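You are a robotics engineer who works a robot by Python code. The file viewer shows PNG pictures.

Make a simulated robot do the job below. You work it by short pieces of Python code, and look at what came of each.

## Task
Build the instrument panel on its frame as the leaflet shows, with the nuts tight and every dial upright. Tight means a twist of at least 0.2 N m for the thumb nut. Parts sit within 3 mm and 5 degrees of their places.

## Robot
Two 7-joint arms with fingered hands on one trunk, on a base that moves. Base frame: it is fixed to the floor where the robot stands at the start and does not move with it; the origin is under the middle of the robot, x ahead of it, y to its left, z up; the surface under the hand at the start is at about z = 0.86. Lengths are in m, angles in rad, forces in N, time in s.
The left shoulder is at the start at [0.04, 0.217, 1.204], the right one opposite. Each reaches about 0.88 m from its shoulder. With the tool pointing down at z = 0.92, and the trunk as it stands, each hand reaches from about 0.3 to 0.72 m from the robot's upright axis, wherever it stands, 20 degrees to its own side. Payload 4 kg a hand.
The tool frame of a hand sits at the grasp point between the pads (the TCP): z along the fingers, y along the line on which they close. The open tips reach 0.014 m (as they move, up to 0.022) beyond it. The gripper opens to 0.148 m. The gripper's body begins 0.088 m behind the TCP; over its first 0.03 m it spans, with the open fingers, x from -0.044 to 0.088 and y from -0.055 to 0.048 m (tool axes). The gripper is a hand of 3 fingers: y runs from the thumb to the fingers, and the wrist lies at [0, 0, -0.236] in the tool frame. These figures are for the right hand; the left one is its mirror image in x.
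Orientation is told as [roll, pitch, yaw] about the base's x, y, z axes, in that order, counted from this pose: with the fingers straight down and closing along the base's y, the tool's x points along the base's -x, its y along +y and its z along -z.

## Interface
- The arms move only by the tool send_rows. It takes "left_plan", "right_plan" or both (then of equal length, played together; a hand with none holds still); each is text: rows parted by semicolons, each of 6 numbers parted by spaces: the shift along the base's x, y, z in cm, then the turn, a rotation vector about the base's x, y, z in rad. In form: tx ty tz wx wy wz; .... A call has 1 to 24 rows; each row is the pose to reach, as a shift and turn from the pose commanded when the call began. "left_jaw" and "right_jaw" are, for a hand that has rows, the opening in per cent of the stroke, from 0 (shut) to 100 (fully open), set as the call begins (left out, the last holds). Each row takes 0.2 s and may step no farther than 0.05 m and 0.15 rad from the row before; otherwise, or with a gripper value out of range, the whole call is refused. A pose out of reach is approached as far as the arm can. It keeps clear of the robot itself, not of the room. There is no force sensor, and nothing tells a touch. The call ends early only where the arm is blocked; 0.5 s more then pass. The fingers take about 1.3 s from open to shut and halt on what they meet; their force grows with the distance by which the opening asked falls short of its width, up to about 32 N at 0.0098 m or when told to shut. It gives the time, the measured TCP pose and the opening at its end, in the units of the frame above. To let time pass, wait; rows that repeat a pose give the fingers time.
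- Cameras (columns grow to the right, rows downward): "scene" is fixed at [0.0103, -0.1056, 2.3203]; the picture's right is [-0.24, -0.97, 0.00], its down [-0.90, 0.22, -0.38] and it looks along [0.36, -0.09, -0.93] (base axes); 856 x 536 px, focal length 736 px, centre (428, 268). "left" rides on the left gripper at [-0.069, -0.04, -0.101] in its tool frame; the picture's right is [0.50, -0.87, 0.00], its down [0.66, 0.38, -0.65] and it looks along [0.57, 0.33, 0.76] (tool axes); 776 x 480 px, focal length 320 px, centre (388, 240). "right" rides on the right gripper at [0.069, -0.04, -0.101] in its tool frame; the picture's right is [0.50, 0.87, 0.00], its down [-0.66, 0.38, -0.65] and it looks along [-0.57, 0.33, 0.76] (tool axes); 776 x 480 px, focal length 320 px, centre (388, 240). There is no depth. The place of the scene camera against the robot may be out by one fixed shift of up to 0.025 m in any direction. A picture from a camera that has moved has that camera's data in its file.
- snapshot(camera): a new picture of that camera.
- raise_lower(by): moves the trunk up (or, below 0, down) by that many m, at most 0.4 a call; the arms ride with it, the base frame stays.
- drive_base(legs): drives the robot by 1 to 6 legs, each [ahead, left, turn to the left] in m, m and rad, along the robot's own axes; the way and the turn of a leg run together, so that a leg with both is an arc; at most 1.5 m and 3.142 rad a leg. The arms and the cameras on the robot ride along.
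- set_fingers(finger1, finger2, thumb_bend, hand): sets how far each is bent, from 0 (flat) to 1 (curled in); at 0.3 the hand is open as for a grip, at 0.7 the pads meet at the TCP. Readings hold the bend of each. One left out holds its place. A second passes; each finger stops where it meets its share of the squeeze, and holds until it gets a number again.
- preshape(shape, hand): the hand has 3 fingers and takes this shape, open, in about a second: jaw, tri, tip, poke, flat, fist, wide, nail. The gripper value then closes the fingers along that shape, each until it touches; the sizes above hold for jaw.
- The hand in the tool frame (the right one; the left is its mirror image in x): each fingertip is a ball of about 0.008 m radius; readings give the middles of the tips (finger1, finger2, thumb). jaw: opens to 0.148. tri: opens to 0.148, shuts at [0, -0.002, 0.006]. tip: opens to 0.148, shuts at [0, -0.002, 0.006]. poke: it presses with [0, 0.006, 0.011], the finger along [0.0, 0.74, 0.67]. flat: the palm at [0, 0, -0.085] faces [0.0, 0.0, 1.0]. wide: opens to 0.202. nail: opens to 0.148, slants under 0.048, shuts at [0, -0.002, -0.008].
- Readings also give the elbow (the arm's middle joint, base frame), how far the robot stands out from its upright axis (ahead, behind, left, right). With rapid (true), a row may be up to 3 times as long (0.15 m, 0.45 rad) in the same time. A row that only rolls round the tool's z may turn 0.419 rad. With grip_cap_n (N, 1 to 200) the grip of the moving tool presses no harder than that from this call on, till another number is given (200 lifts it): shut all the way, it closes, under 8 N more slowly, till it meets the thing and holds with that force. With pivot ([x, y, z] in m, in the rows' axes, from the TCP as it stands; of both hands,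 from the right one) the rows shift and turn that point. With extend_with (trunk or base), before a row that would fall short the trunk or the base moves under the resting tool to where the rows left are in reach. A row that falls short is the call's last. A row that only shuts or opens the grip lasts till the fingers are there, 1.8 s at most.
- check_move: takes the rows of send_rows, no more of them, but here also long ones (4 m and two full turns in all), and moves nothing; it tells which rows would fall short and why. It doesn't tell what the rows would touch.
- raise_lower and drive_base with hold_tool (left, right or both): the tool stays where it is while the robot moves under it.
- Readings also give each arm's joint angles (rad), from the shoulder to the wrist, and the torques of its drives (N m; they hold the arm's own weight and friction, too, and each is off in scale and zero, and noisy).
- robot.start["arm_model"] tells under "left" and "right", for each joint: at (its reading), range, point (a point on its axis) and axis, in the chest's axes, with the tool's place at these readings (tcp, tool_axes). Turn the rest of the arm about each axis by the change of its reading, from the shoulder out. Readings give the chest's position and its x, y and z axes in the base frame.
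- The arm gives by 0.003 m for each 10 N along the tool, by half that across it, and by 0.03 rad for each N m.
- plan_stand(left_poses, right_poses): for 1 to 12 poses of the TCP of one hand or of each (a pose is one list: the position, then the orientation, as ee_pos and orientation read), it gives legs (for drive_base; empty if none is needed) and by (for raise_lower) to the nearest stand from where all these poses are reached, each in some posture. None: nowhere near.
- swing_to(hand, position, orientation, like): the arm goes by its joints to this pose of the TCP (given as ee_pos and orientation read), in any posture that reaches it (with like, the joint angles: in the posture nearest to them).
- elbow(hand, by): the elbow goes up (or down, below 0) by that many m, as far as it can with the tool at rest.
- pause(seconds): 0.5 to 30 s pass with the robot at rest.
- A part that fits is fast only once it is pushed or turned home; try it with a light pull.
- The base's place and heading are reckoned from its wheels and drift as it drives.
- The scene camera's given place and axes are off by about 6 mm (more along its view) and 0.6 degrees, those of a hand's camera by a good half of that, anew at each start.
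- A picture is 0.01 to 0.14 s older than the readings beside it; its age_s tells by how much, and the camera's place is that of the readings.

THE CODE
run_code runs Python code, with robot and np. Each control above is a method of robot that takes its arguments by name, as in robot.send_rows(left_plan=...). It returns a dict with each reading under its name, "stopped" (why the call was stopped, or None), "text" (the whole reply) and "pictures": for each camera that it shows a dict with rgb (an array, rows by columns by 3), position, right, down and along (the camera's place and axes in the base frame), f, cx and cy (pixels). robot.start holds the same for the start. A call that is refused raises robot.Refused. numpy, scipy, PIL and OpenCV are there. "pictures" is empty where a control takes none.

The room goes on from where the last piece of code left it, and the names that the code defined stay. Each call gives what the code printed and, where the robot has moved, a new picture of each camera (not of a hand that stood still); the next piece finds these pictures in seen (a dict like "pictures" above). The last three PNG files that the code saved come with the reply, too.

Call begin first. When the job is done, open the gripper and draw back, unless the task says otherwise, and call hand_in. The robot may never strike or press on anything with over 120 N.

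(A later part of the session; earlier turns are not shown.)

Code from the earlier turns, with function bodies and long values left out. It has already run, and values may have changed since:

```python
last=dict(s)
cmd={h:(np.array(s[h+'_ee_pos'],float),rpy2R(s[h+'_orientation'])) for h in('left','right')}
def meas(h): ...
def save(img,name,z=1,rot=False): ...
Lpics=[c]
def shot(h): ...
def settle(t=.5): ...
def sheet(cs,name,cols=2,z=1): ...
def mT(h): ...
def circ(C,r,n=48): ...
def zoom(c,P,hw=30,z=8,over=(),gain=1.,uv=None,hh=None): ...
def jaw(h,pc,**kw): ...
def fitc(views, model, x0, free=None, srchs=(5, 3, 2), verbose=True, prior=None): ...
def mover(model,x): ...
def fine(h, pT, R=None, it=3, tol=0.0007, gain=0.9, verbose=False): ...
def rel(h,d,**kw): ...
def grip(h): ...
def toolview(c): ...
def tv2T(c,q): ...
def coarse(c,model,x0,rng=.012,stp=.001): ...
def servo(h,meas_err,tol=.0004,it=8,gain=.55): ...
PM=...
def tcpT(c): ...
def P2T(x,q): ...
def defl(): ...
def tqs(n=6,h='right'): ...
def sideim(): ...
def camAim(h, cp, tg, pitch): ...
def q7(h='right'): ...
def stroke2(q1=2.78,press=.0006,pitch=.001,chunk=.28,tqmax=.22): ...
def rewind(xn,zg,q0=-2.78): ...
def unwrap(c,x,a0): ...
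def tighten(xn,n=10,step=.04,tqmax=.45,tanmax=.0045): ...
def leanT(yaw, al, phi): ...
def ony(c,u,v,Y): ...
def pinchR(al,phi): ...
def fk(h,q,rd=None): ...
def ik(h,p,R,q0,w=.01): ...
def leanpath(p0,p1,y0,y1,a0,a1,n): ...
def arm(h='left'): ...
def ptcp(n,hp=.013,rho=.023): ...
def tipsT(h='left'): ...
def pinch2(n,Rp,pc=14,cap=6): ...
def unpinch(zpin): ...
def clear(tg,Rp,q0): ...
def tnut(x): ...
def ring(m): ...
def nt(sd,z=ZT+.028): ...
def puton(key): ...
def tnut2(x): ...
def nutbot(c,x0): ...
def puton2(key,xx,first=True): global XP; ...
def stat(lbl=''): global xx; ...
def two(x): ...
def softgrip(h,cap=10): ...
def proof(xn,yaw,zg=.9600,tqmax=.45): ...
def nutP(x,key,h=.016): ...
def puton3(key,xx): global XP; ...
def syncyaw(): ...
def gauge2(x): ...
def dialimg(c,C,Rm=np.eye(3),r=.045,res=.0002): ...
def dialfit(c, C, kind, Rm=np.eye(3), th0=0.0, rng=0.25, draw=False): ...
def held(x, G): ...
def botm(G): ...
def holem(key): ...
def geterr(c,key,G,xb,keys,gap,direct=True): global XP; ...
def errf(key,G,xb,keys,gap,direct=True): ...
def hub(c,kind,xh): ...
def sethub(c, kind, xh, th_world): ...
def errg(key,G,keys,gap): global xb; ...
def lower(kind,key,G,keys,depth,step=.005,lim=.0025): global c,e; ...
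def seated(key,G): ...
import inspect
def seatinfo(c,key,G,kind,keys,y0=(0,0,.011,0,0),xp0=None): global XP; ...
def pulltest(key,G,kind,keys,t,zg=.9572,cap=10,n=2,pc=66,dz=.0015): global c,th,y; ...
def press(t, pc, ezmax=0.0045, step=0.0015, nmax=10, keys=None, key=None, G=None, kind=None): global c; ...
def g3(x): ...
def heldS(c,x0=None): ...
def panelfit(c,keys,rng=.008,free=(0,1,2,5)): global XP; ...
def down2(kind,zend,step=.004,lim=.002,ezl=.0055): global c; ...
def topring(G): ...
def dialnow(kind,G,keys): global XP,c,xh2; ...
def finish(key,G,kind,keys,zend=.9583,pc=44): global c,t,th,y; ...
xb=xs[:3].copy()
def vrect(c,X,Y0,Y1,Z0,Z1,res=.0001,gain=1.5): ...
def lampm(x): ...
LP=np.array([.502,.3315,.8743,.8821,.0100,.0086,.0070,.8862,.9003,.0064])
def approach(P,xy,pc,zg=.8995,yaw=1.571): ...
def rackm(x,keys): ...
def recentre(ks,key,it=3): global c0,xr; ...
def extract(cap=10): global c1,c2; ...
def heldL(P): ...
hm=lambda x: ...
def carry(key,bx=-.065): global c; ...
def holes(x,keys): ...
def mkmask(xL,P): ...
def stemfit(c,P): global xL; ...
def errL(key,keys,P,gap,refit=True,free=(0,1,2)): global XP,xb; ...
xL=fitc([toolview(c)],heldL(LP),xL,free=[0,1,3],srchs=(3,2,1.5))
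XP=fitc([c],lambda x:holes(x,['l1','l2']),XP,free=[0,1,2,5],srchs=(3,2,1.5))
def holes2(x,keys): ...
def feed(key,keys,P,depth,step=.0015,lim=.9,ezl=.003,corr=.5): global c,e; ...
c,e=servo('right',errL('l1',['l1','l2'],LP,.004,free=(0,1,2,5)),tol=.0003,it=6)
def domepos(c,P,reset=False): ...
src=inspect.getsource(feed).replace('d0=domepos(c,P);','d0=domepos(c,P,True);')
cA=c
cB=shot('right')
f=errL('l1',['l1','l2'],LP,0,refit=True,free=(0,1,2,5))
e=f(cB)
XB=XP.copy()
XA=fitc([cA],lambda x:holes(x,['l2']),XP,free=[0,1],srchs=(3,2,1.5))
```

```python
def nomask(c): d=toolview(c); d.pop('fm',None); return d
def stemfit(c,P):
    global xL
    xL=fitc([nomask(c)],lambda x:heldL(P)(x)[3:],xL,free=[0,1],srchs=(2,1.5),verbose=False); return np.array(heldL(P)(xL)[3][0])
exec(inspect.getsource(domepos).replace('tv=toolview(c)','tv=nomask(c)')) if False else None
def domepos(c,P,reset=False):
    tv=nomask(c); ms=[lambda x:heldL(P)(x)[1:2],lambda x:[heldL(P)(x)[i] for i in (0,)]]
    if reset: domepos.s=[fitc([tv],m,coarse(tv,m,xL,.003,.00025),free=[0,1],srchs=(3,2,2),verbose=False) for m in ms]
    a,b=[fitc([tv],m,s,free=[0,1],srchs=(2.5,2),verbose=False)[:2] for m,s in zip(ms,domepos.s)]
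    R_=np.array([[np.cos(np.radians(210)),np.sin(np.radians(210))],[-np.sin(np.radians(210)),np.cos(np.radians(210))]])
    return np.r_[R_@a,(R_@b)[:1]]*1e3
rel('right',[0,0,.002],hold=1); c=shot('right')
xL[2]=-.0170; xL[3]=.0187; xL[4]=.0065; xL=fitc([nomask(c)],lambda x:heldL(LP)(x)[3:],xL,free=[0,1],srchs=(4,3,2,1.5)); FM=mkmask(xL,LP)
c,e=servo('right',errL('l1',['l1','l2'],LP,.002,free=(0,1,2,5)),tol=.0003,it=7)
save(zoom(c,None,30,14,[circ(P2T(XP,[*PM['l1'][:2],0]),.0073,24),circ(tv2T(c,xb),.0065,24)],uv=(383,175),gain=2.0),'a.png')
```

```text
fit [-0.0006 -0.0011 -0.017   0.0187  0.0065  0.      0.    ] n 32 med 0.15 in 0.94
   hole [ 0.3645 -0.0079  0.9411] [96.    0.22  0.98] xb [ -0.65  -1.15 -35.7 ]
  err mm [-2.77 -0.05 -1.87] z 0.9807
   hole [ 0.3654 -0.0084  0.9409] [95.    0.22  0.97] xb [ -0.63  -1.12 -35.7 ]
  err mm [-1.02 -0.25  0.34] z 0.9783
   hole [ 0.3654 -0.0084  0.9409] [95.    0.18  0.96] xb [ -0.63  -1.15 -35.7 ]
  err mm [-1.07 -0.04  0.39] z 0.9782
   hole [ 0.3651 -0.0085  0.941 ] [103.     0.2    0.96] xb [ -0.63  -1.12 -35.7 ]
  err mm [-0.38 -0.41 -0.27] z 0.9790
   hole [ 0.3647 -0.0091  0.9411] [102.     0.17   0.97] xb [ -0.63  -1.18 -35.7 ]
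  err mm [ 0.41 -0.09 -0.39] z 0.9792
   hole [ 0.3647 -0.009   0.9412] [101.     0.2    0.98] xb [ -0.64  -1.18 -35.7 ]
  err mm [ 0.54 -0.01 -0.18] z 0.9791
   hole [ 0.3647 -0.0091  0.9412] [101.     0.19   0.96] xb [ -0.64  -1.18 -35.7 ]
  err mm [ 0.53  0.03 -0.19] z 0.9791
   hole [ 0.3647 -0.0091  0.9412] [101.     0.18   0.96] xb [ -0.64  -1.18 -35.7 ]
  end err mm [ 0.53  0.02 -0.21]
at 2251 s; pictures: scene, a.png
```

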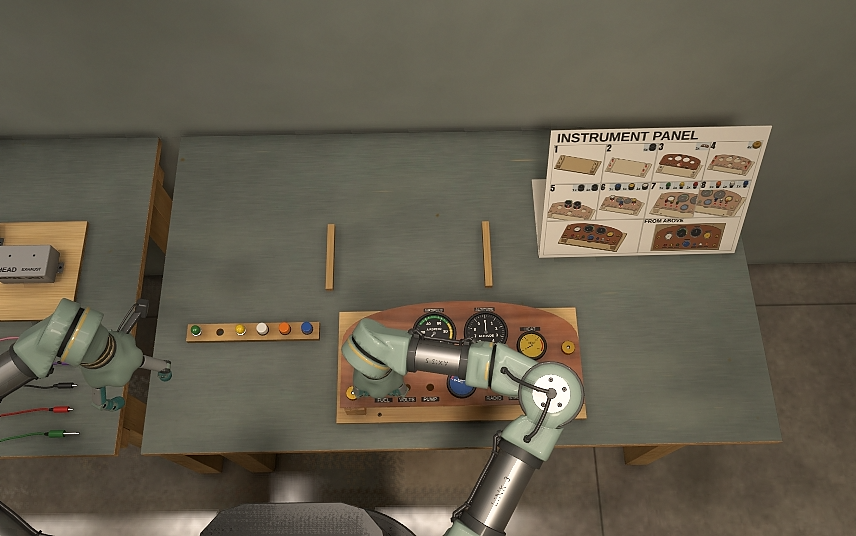

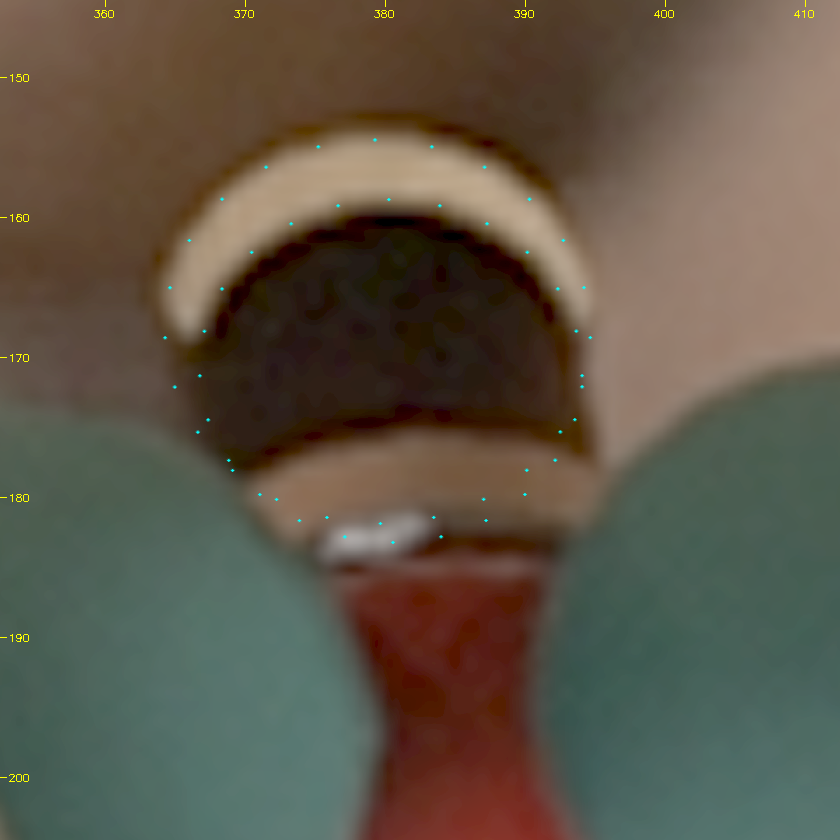

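```python
def feed(key,keys,P,depth,step=.0015,lim=.9,ezl=.0028,corr=.4,pre=(0,0)):
    global c,e
    c=shot('right'); d0=domepos(c,P,True); f=errL(key,keys,P,0,refit=False); e=f(c); n=0; ims=[zoom(c,None,32,5,uv=(383,192),hh=52,gain=1.6)]; ok=True; ez0=0
    while e[2]<depth-.0005 and n<11:
        lat=np.clip(e[:2]*corr,-.0005,.0005) if n else np.array(pre,float); z0=e[2]
        n+=1; rel('right',np.r_[lat,-step],step=.0025,hold=1); c=shot('right'); e=f(c); d=domepos(c,P)-d0; ez=(meas('right')[0]-cmd['right'][0])[2]
        print('z %.4f'%mT('right')[0][2],'e',np.round(e*1e3,1),'dome',np.round(d,2),'ez %.1f'%(ez*1e3),'w',last['right_width'],'tq',np.round(last['right_joint torques'][:3],1))
        ims.append(zoom(c,None,32,5,uv=(383,192),hh=52,gain=1.6))
        if np.abs(d).max()>lim or ez-ez0>ezl or (e[2]>-.001 and e[2]-z0<step*.3): ok=False; break
    sheet(ims[-10:],'a.png',5); return ok
print(feed('l1',['l1','l2'],LP,.005,pre=(-.0005,0)))
```

```text
hole [ 0.3647 -0.0091  0.9412] [101.     0.19   0.96] xb [ -0.64  -1.18 -35.7 ]
   hole [ 0.3646 -0.0088  0.9424] [92.    0.23  0.98] xb [ -0.64  -1.18 -35.7 ]
z 0.9781 e [0.7 0.4 0. ] dome [0.48 0.29 0.21] ez -0.2 w 0.0131 tq [12.5 -1.7  7. ]
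   hole [ 0.366  -0.009   0.9429] [93.    0.26  0.98] xb [ -0.64  -1.18 -35.7 ]
z 0.9778 e [ 0.9 -0.   0.8] dome [0.87 0.29 0.37] ez 1.0 w 0.013 tq [12.2 -1.8  6.4]
   hole [ 0.3666 -0.0088  0.9427] [77.    0.29  0.97] xb [ -0.64  -1.18 -35.7 ]
z 0.9751 e [ 0.4 -0.1  3.3] dome [0.98 0.23 0.42] ez -0.2 w 0.013 tq [12.7 -1.6  7. ]
False
at 2253 s; pictures: scene, right, a.png
```

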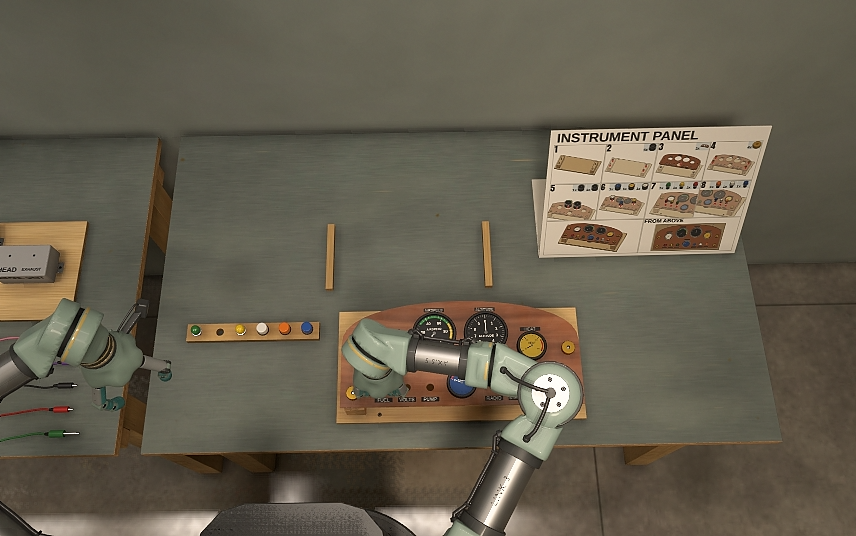

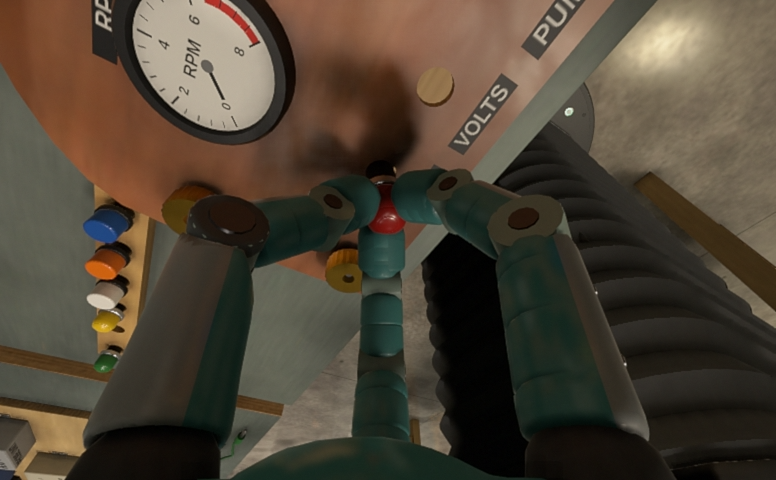

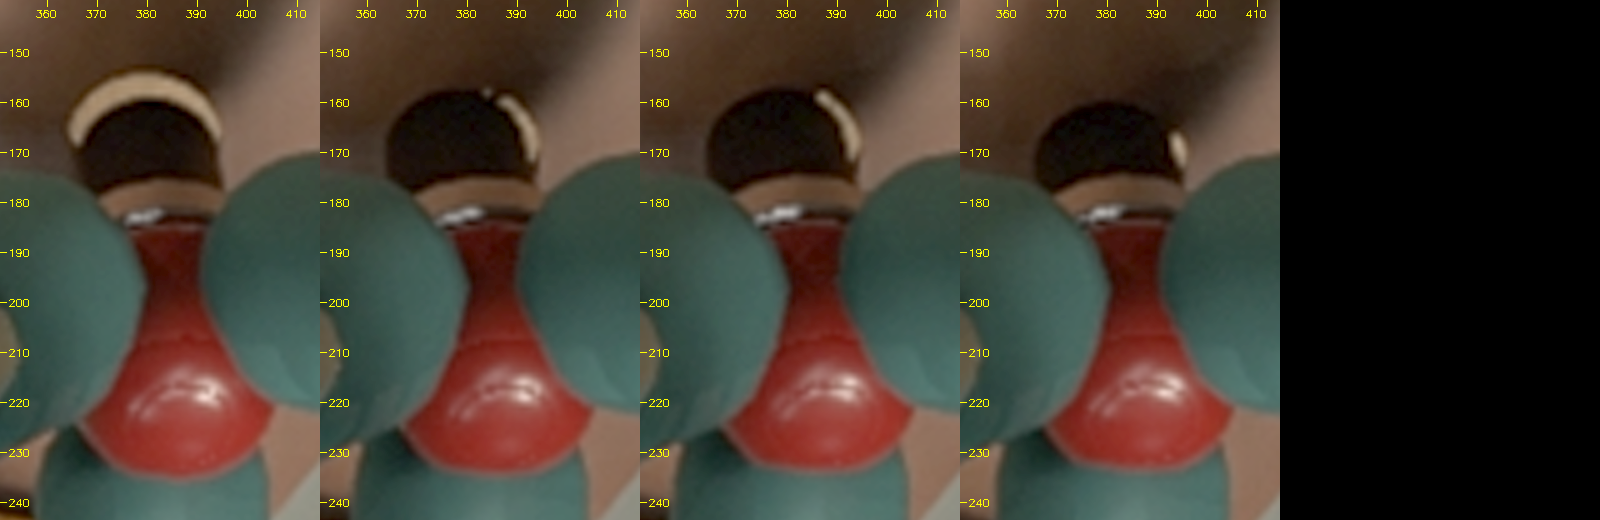

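```python
def feed2(key,keys,P,depth,gc=(-.0002,.001),step=.002,ezl=.003,clip=.0009,nmax=10):
    global c,e,xb
    xb=np.array([gc[0],gc[1],xb[2]]); c=shot('right'); f=errL(key,keys,P,0,refit=False,free=(0,1,2)); e=f(c); n=0; ims=[zoom(c,None,32,5,uv=(383,192),hh=52,gain=1.6)]; ok=True
    while e[2]<depth-.0005 and n<nmax:
        lat=e[:2]*.6; lat*=min(1,clip/np.linalg.norm(lat)); z0=e[2]
        n+=1; rel('right',np.r_[lat,-min(step,depth-e[2])],step=.0025,hold=1); c=shot('right'); e=f(c); ez=(meas('right')[0]-cmd['right'][0])[2]
        print('z %.4f'%mT('right')[0][2],'e',np.round(e*1e3,1),'ez %.1f'%(ez*1e3),'w',last['right_width'],'tq',np.round(last['right_joint torques'][:3],1),'tipz',np.round(defl()[2]*1e3,1))
        ims.append(zoom(c,None,32,5,uv=(383,192),hh=52,gain=1.6))
        if ez>ezl: ok=False; break
    sheet(ims[-10:],'a.png',5); return ok
print(feed2('l1',['l2'],LP,.011,step=.0015))
```

```text
hole [ 0.3666 -0.0088  0.9428] [77.    0.3   0.99] xb [ -0.2   1.  -35.7]
   hole [ 0.3651 -0.0087  0.9413] [77.   0.3  1. ] xb [ -0.2   1.  -35.7]
z 0.9729 e [ 1.  -0.3  4.1] ez -0.9 w 0.0136 tq [12.7 -0.6  6.8] tipz [4.  3.3 3.6]
   hole [ 0.3652 -0.009   0.943 ] [77.    0.29  0.99] xb [ -0.2   1.  -35.7]
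z 0.9727 e [ 1.  -0.3  6. ] ez 0.4 w 0.0136 tq [12.7 -0.6  6.7] tipz [4.  3.3 3.6]
   hole [ 0.3652 -0.0071  0.9425] [78.    0.32  0.99] xb [ -0.2   1.  -35.7]
z 0.9710 e [ 0.6 -0.4  7.2] ez 0.2 w 0.0136 tq [12.8 -1.4  6.8] tipz [4.1 3.3 3.6]
   hole [ 0.3642 -0.0082  0.9411] [77.    0.31  0.99] xb [ -0.2   1.  -35.7]
z 0.9686 e [ 0.1 -0.   8.2] ez -0.7 w 0.0136 tq [12.9 -0.4  6.8] tipz [4.1 3.3 3.6]
   hole [ 0.3663 -0.0089  0.9411] [75.    0.27  0.97] xb [ -0.2   1.  -35.7]
z 0.9671 e [0.2 0.1 9.7] ez -0.7 w 0.0136 tq [12.8 -0.4  6.6] tipz [4.1 3.3 3.6]
   hole [ 0.3654 -0.008   0.9419] [74.    0.3   0.99] xb [ -0.2   1.  -35.7]
z 0.9656 e [ 0.4  0.2 12. ] ez -0.9 w 0.0135 tq [12.8 -0.2  6.6] tipz [4.1 3.3 3.6]
True
at 2257 s; pictures: scene, right, a.png
```

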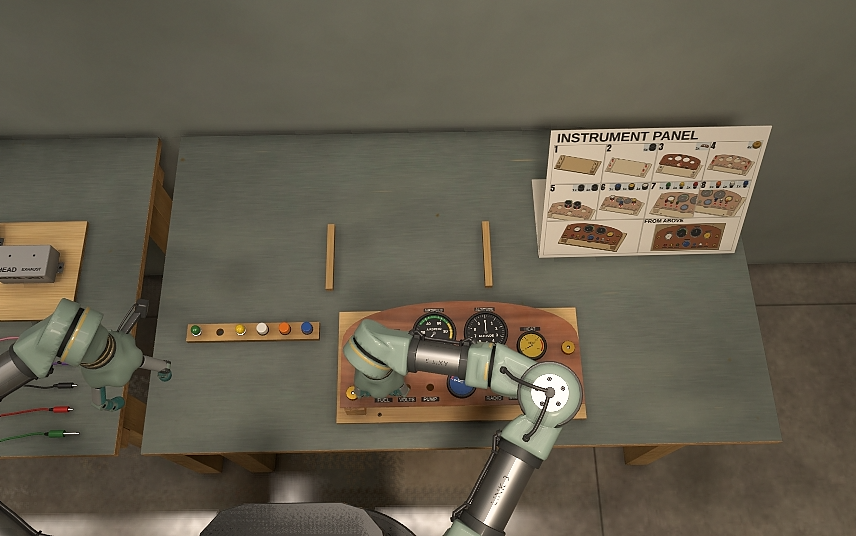

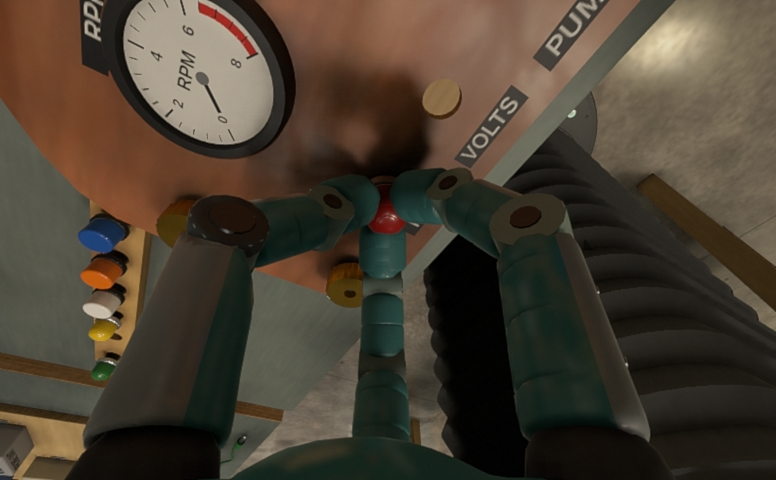

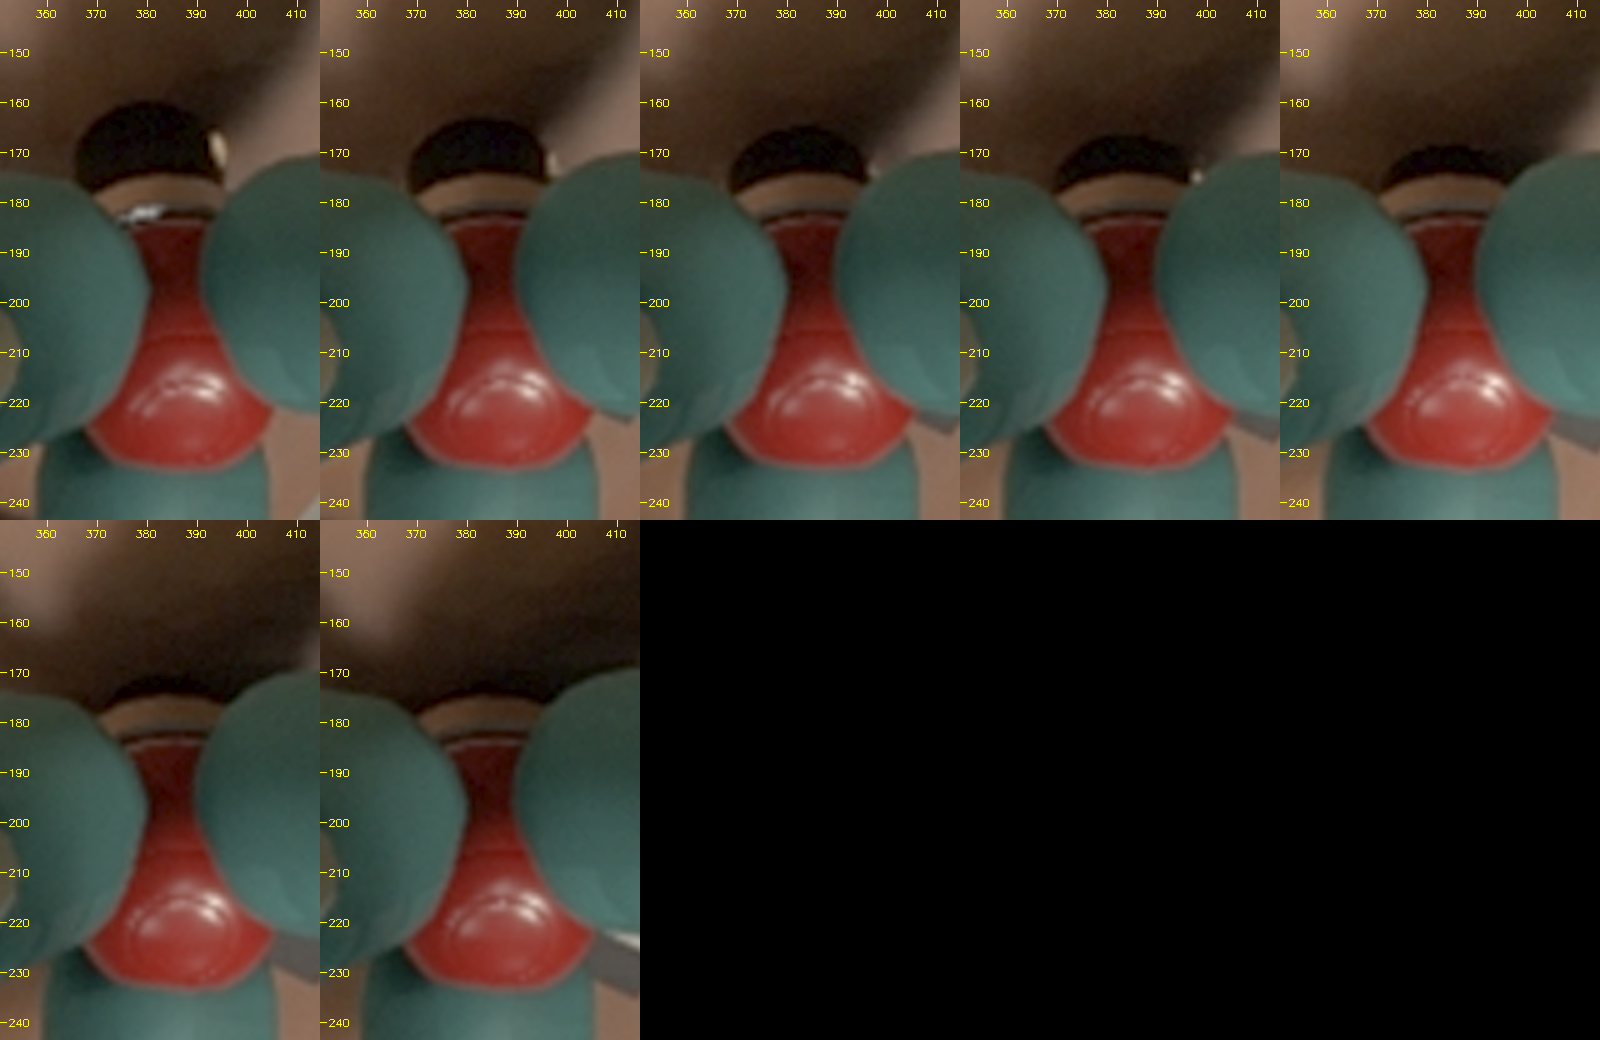

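```python
def seatL(ezl=.002,zmin=.9572,step=.0015):
    global c
    ims=[]
    for k in range(9):
        rel('right',[0,0,-step],step=.0025,hold=1); c=shot('right'); ez=(meas('right')[0]-cmd['right'][0])[2]
        print('p',np.round(mT('right')[0],4),'ez %.1f'%(ez*1e3),'w',last['right_width'],'tq',np.round(last['right_joint torques'][:3],1),'tipz',np.round(defl()[2]*1e3,1)); ims.append(zoom(c,None,32,5,uv=(383,192),hh=52,gain=1.6))
        if ez>ezl or mT('right')[0][2]<zmin: break
    jaw('right',20); settle(); c=shot('right'); ims.append(zoom(c,None,32,5,uv=(383,192),hh=52,gain=1.6))
    rel('right',[0,0,.025],step=.008,hold=1); c=shot('right'); ims.append(zoom(c,None,32,5,uv=(383,172),hh=52,gain=1.6)); sheet(ims[-10:],'a.png',5)
seatL()
```

```text
p [ 0.3676 -0.0075  0.9644] ez -0.6 w 0.013 tq [12.8 -1.4  6.8] tipz [4.6 4.7 3.6]
p [ 0.3653 -0.0078  0.9619] ez -1.6 w 0.0131 tq [12.9 -0.4  6.8] tipz [4.6 4.1 3.6]
p [ 0.3654 -0.0077  0.9626] ez 0.6 w 0.0131 tq [12.9 -1.5  6.9] tipz [4.6 4.2 3.6]
p [ 0.3657 -0.0084  0.9597] ez -0.8 w 0.0133 tq [12.8 -0.4  6.8] tipz [4.4 4.7 3.6]
p [ 0.3659 -0.0086  0.9599] ez 0.9 w 0.0133 tq [12.8 -1.2  6.7] tipz [4.3 4.7 3.6]
p [ 0.3663 -0.0085  0.9596] ez 2.1 w 0.0135 tq [11.8 -0.8  5.7] tipz [4.3 4.7 3.6]
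at 2263 s; pictures: scene, right, a.png
```

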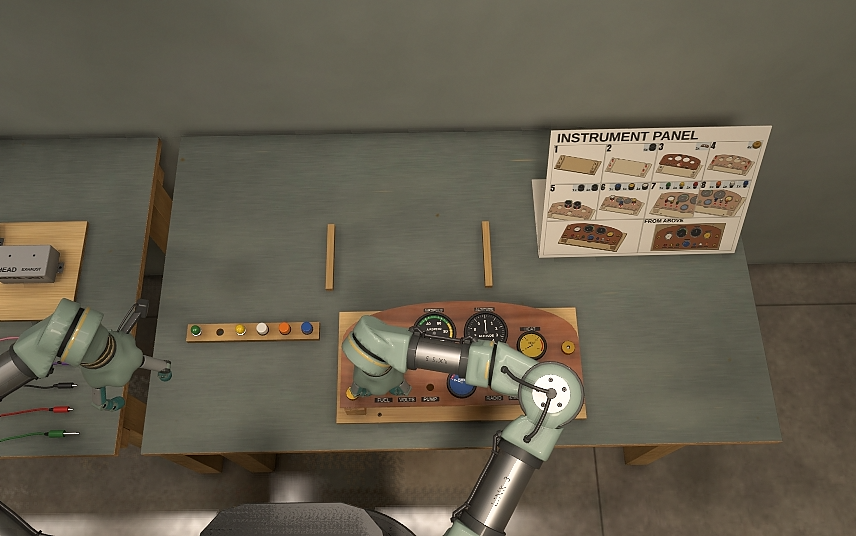

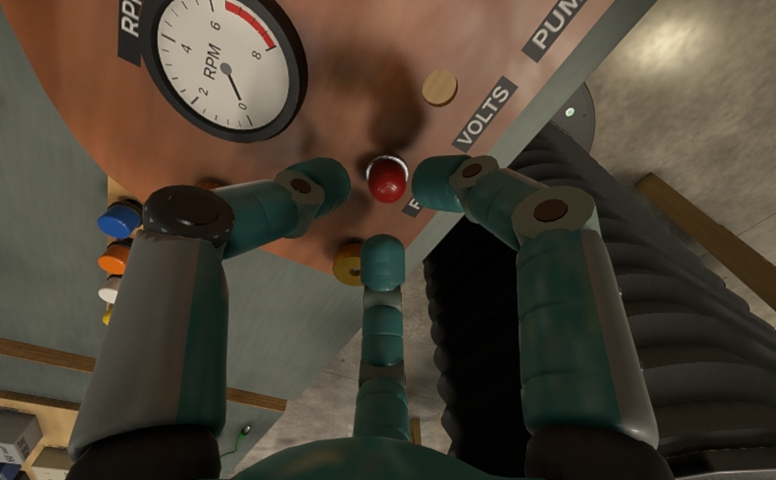

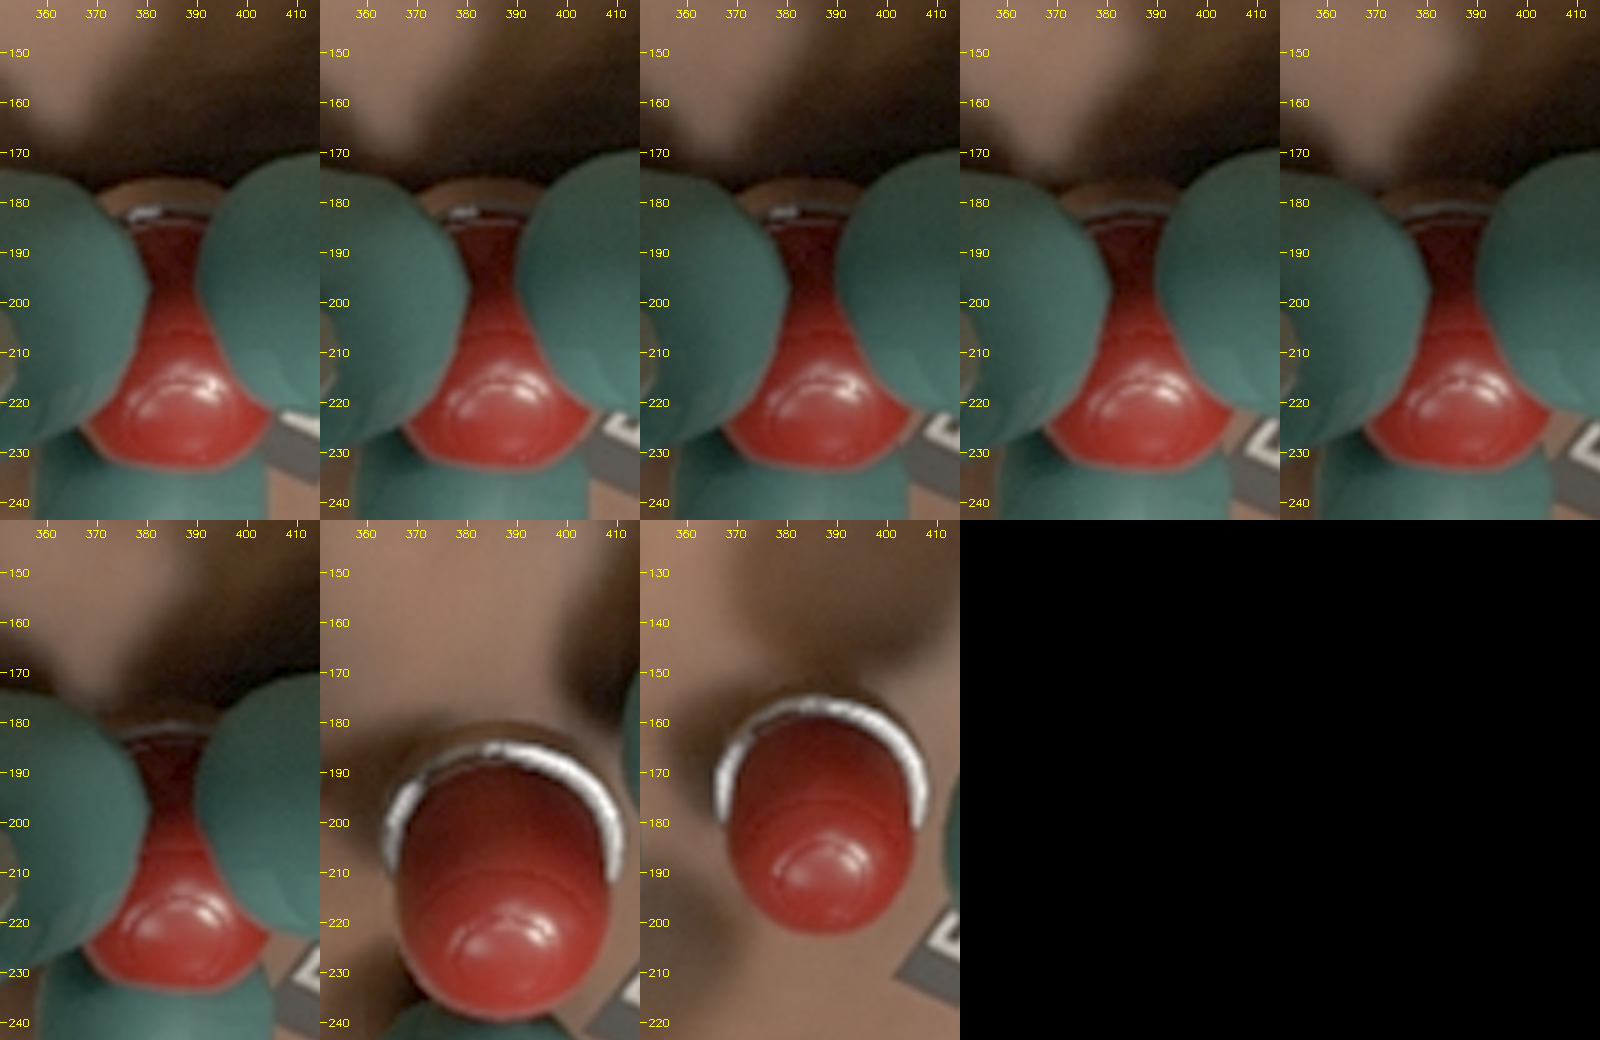

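```python
def lampseat(c,P,key,free=(0,1)):
    p=P.copy(); ho=P2T(XP,[*PM[key][:2],0]); p[[2,3,7,8]]+=ho[2]-P[3]; p[:2]=ho[:2]
    m=lambda x:lampm(x)[1:]; cc=dict(c); cc.pop('fm',None)
    return fitc([cc],m,coarse(cc,m,p,.004,.0005),free=list(free),srchs=(2,1.5)),m
XP[2]=.9415; p,m=lampseat(c,LP,'l1'); t=np.array([p[0],p[1],.9605])
cp=press(t,3,ezmax=.005)
jaw('right',20); c=shot('right'); p,m=lampseat(c,LP,'l1')
sheet([zoom(cp,None,50,5,uv=(383,192),gain=1.6),zoom(c,None,50,5,mover(m,p),uv=(383,172),gain=1.6)],'a.png')
```

```text
fit [ 0.3648 -0.0088  0.9337  0.9415  0.01    0.0086  0.007   0.9456  0.9597  0.0064] n 59 med 0.29 in 0.85
[-0.216   0.7001  0.7   ]
z 0.9761 ez -0.3 dq [-0.45  0.02  0.    0.14] rad [ 9.3 11.1  9.7] tipz [6.  6.8 6. ]
z 0.9750 ez 0.1 dq [-0.4  -0.84  0.07  0.26] rad [ 9.3 11.1  9.7] tipz [6.  6.8 6. ]
z 0.9735 ez 0.1 dq [-0.46 -0.78  0.11  0.08] rad [ 9.3 11.1  9.7] tipz [6.  6.8 6. ]
z 0.9716 ez -0.3 dq [-0.7   0.08 -0.3   0.04] rad [ 9.9 11.1  9.7] tipz [5.6 6.8 6. ]
z 0.9715 ez 1.1 dq [-1.08  0.09 -1.09  0.17] rad [ 9.9  9.4 11.3] tipz [6.  6.  5.2]
z 0.9712 ez 2.3 dq [-1.63 -0.57 -1.49 -0.41] rad [ 8.6 10.1  9.1] tipz [5.9 4.7 4. ]
z 0.9711 ez 3.7 dq [-2.94 -0.67 -2.54 -0.28] rad [ 8.6 10.1  9.1] tipz [5.9 4.7 4. ]
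z 0.9710 ez 5.1 dq [-3.83 -0.18 -2.86  0.35] rad [ 8.6 10.1  9.1] tipz [5.9 4.7 4. ]
fit [ 0.3663 -0.0081  0.9337  0.9415  0.01    0.0086  0.007   0.9456  0.9597  0.0064] n 55 med 0.47 in 0.76
at 2273 s; pictures: scene, right, a.png
```

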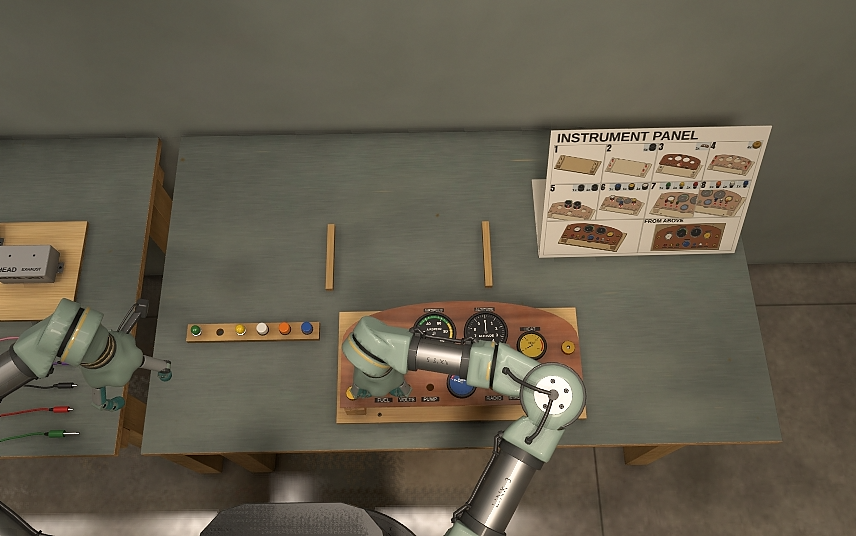

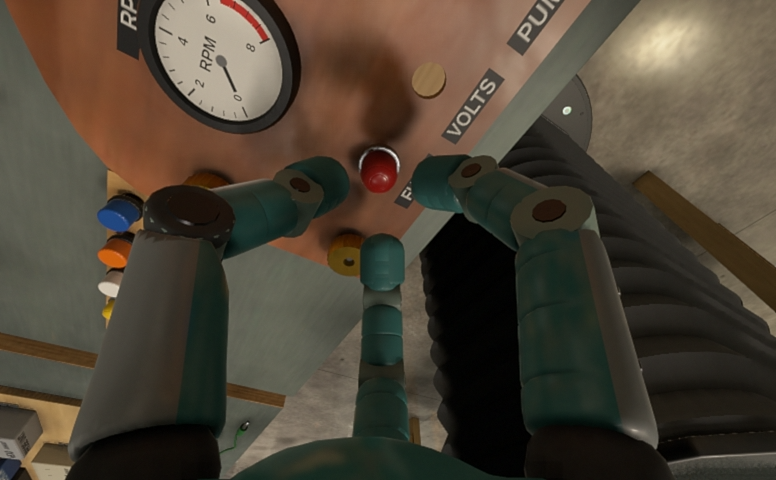

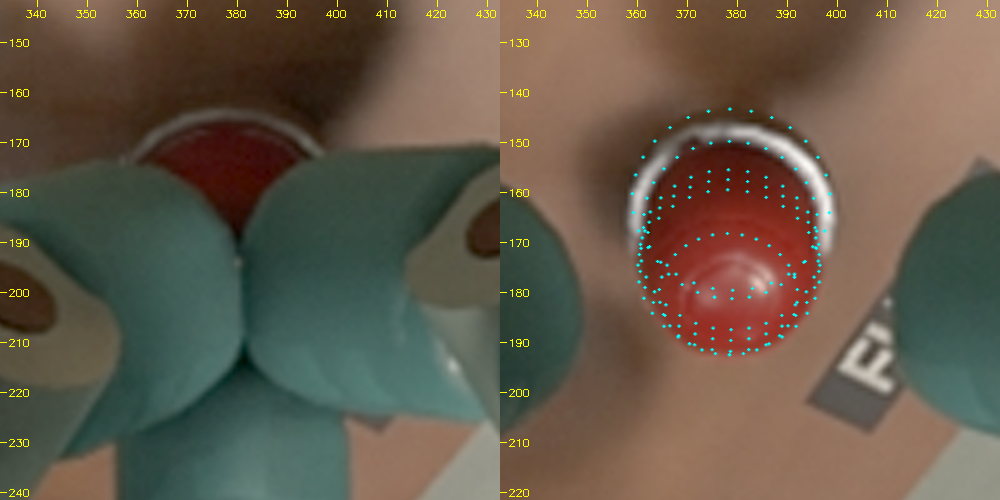

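```python
def pullL(p,key,keys,P,n=3,dz=.0012,pc=20):
    global c,XP
    tg=np.array([p[0],p[1],.960]); rel('right',tg-mT('right')[0]+[0,0,.002],step=.008,hold=1); print(fine('right',tg,it=3,tol=.0007)*1e3)
    jaw('right',0,grip_cap_n=7); settle(); q0=np.array(last['right_joint torques']); ims=[]
    for k in range(n+1):
        if k: rel('right',[0,0,dz],hold=1)
        c=shot('right'); c['fm']=FM; ez=(meas('right')[0]-cmd['right'][0])[2]
        h=np.nan
        if keys:
            XP=fitc([c],lambda x:holes(x,keys),XP,free=[0,1,2],srchs=(4,3,2,1.5),verbose=False); h=(tcpT(c)[0][2]-XP[2])*1e3
        print('z %.4f over panel %.1f'%(mT('right')[0][2],h),'ez %.1f'%(ez*1e3),'w',last['right_width'],'dq',np.round(np.array(last['right_joint torques'])-q0,1)[:3]); ims.append(zoom(c,None,60,3,uv=(410,165),hh=90,gain=1.6))
    sheet(ims,'a.png',5)
pullL(p,'l1',['l2'],LP)
```

```text
[-1.6101  0.9626  1.1   ]
z 0.9601 over panel 17.1 ez -0.9 w 0.0142 dq [0. 0. 0.]
z 0.9604 over panel 17.4 ez -1.8 w 0.0141 dq [ 0.9 -0.4  0.9]
z 0.9628 over panel 19.5 ez -0.6 w 0.0134 dq [-1.1  0.  -0.6]
z 0.9628 over panel 20.4 ez -1.8 w 0.0134 dq [-0.2  0.2 -0.5]
at 2281 s; pictures: scene, right, a.png
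```

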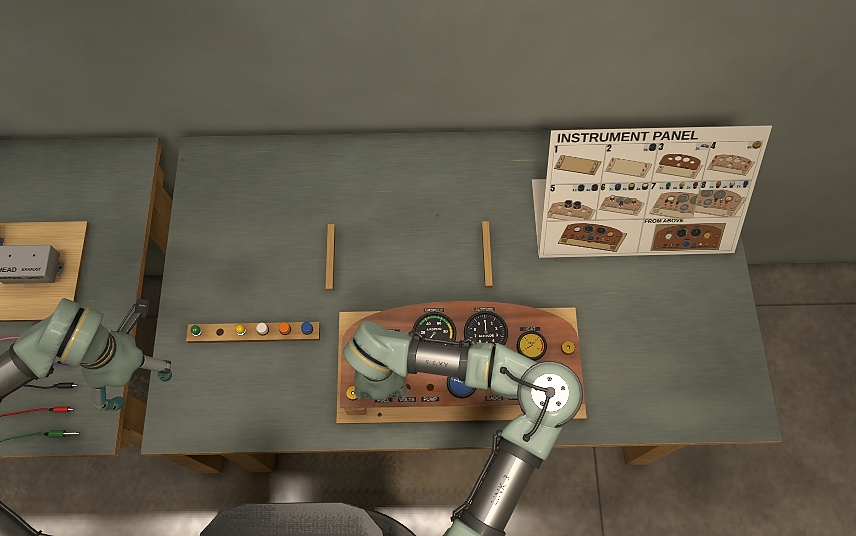

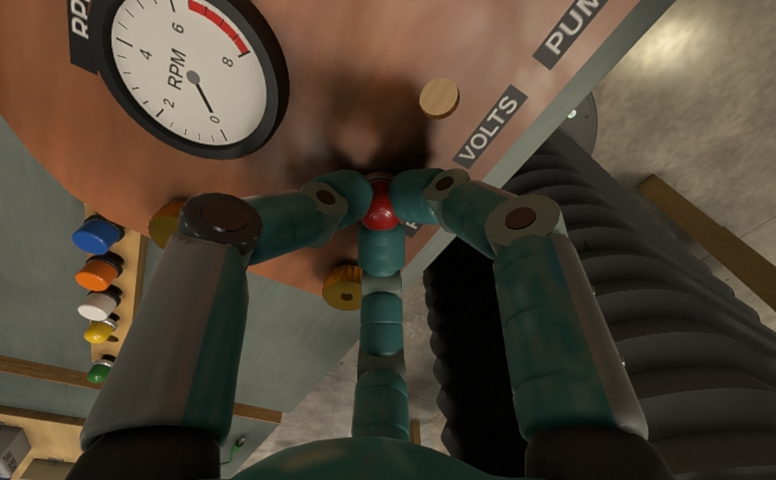

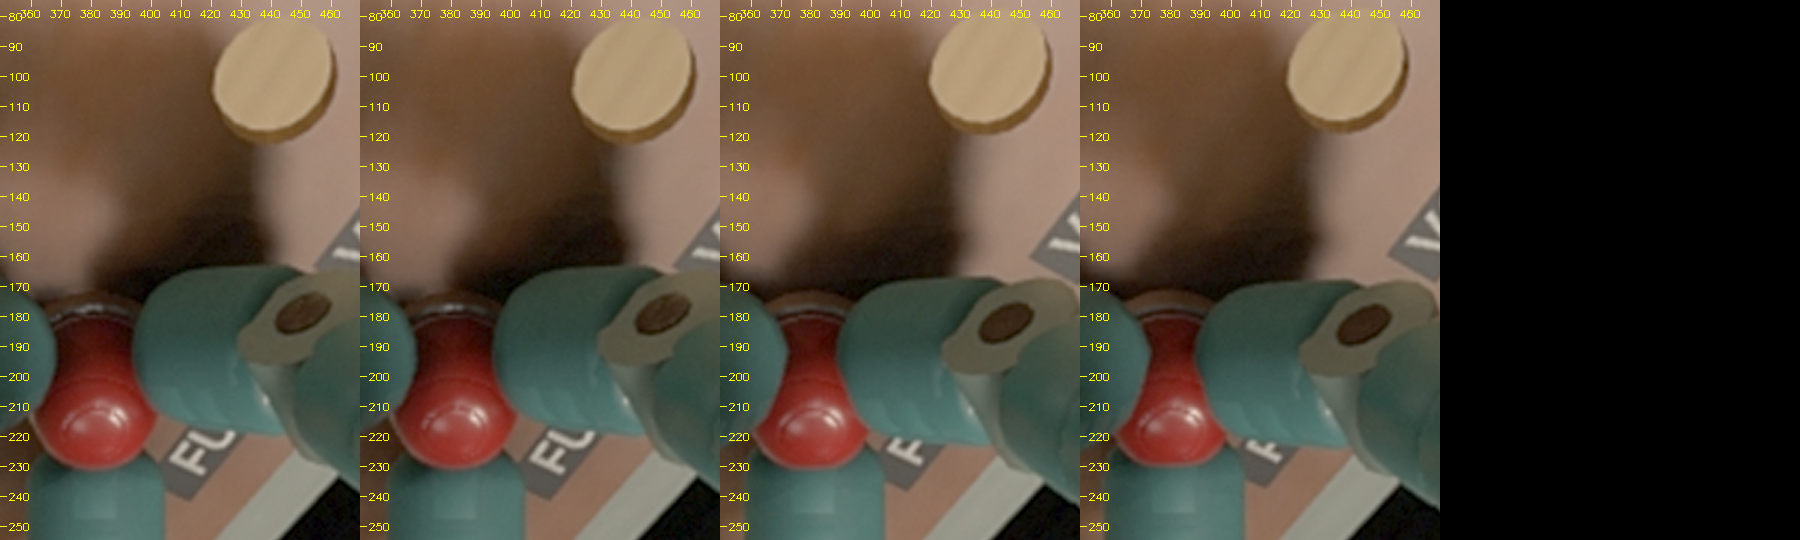

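```python
seatL(ezl=.003)
print(len(Lpics))
sheet([L['rgb'] for L in Lpics],'b.png',2,1.15)
```

```text
p [ 0.364  -0.0072  0.9608] ez -2.3 w 0.0134 tq [12.6 -1.5  6.7] tipz [5.6 3.4 5.1]
p [ 0.3646 -0.0078  0.9602] ez -1.4 w 0.0134 tq [12.7 -0.4  6.7] tipz [5.6 3.4 5.1]
p [ 0.364  -0.0078  0.959 ] ez -1.1 w 0.0134 tq [12.9 -1.4  6.8] tipz [5.6 3.4 5.1]
p [ 0.3639 -0.0078  0.9588] ez 0.2 w 0.0134 tq [11.7 -0.5  5.9] tipz [5.6 3.4 5.1]
p [ 0.3637 -0.0078  0.9588] ez 1.7 w 0.0133 tq [10.6 -0.4  5. ] tipz [5.6 3.4 5.1]
p [ 0.3636 -0.0076  0.9588] ez 3.2 w 0.0134 tq [10.1 -1.3  4.3] tipz [5.6 3.4 4.8]
2
at 2287 s; pictures: scene, right, a.png, b.png
```

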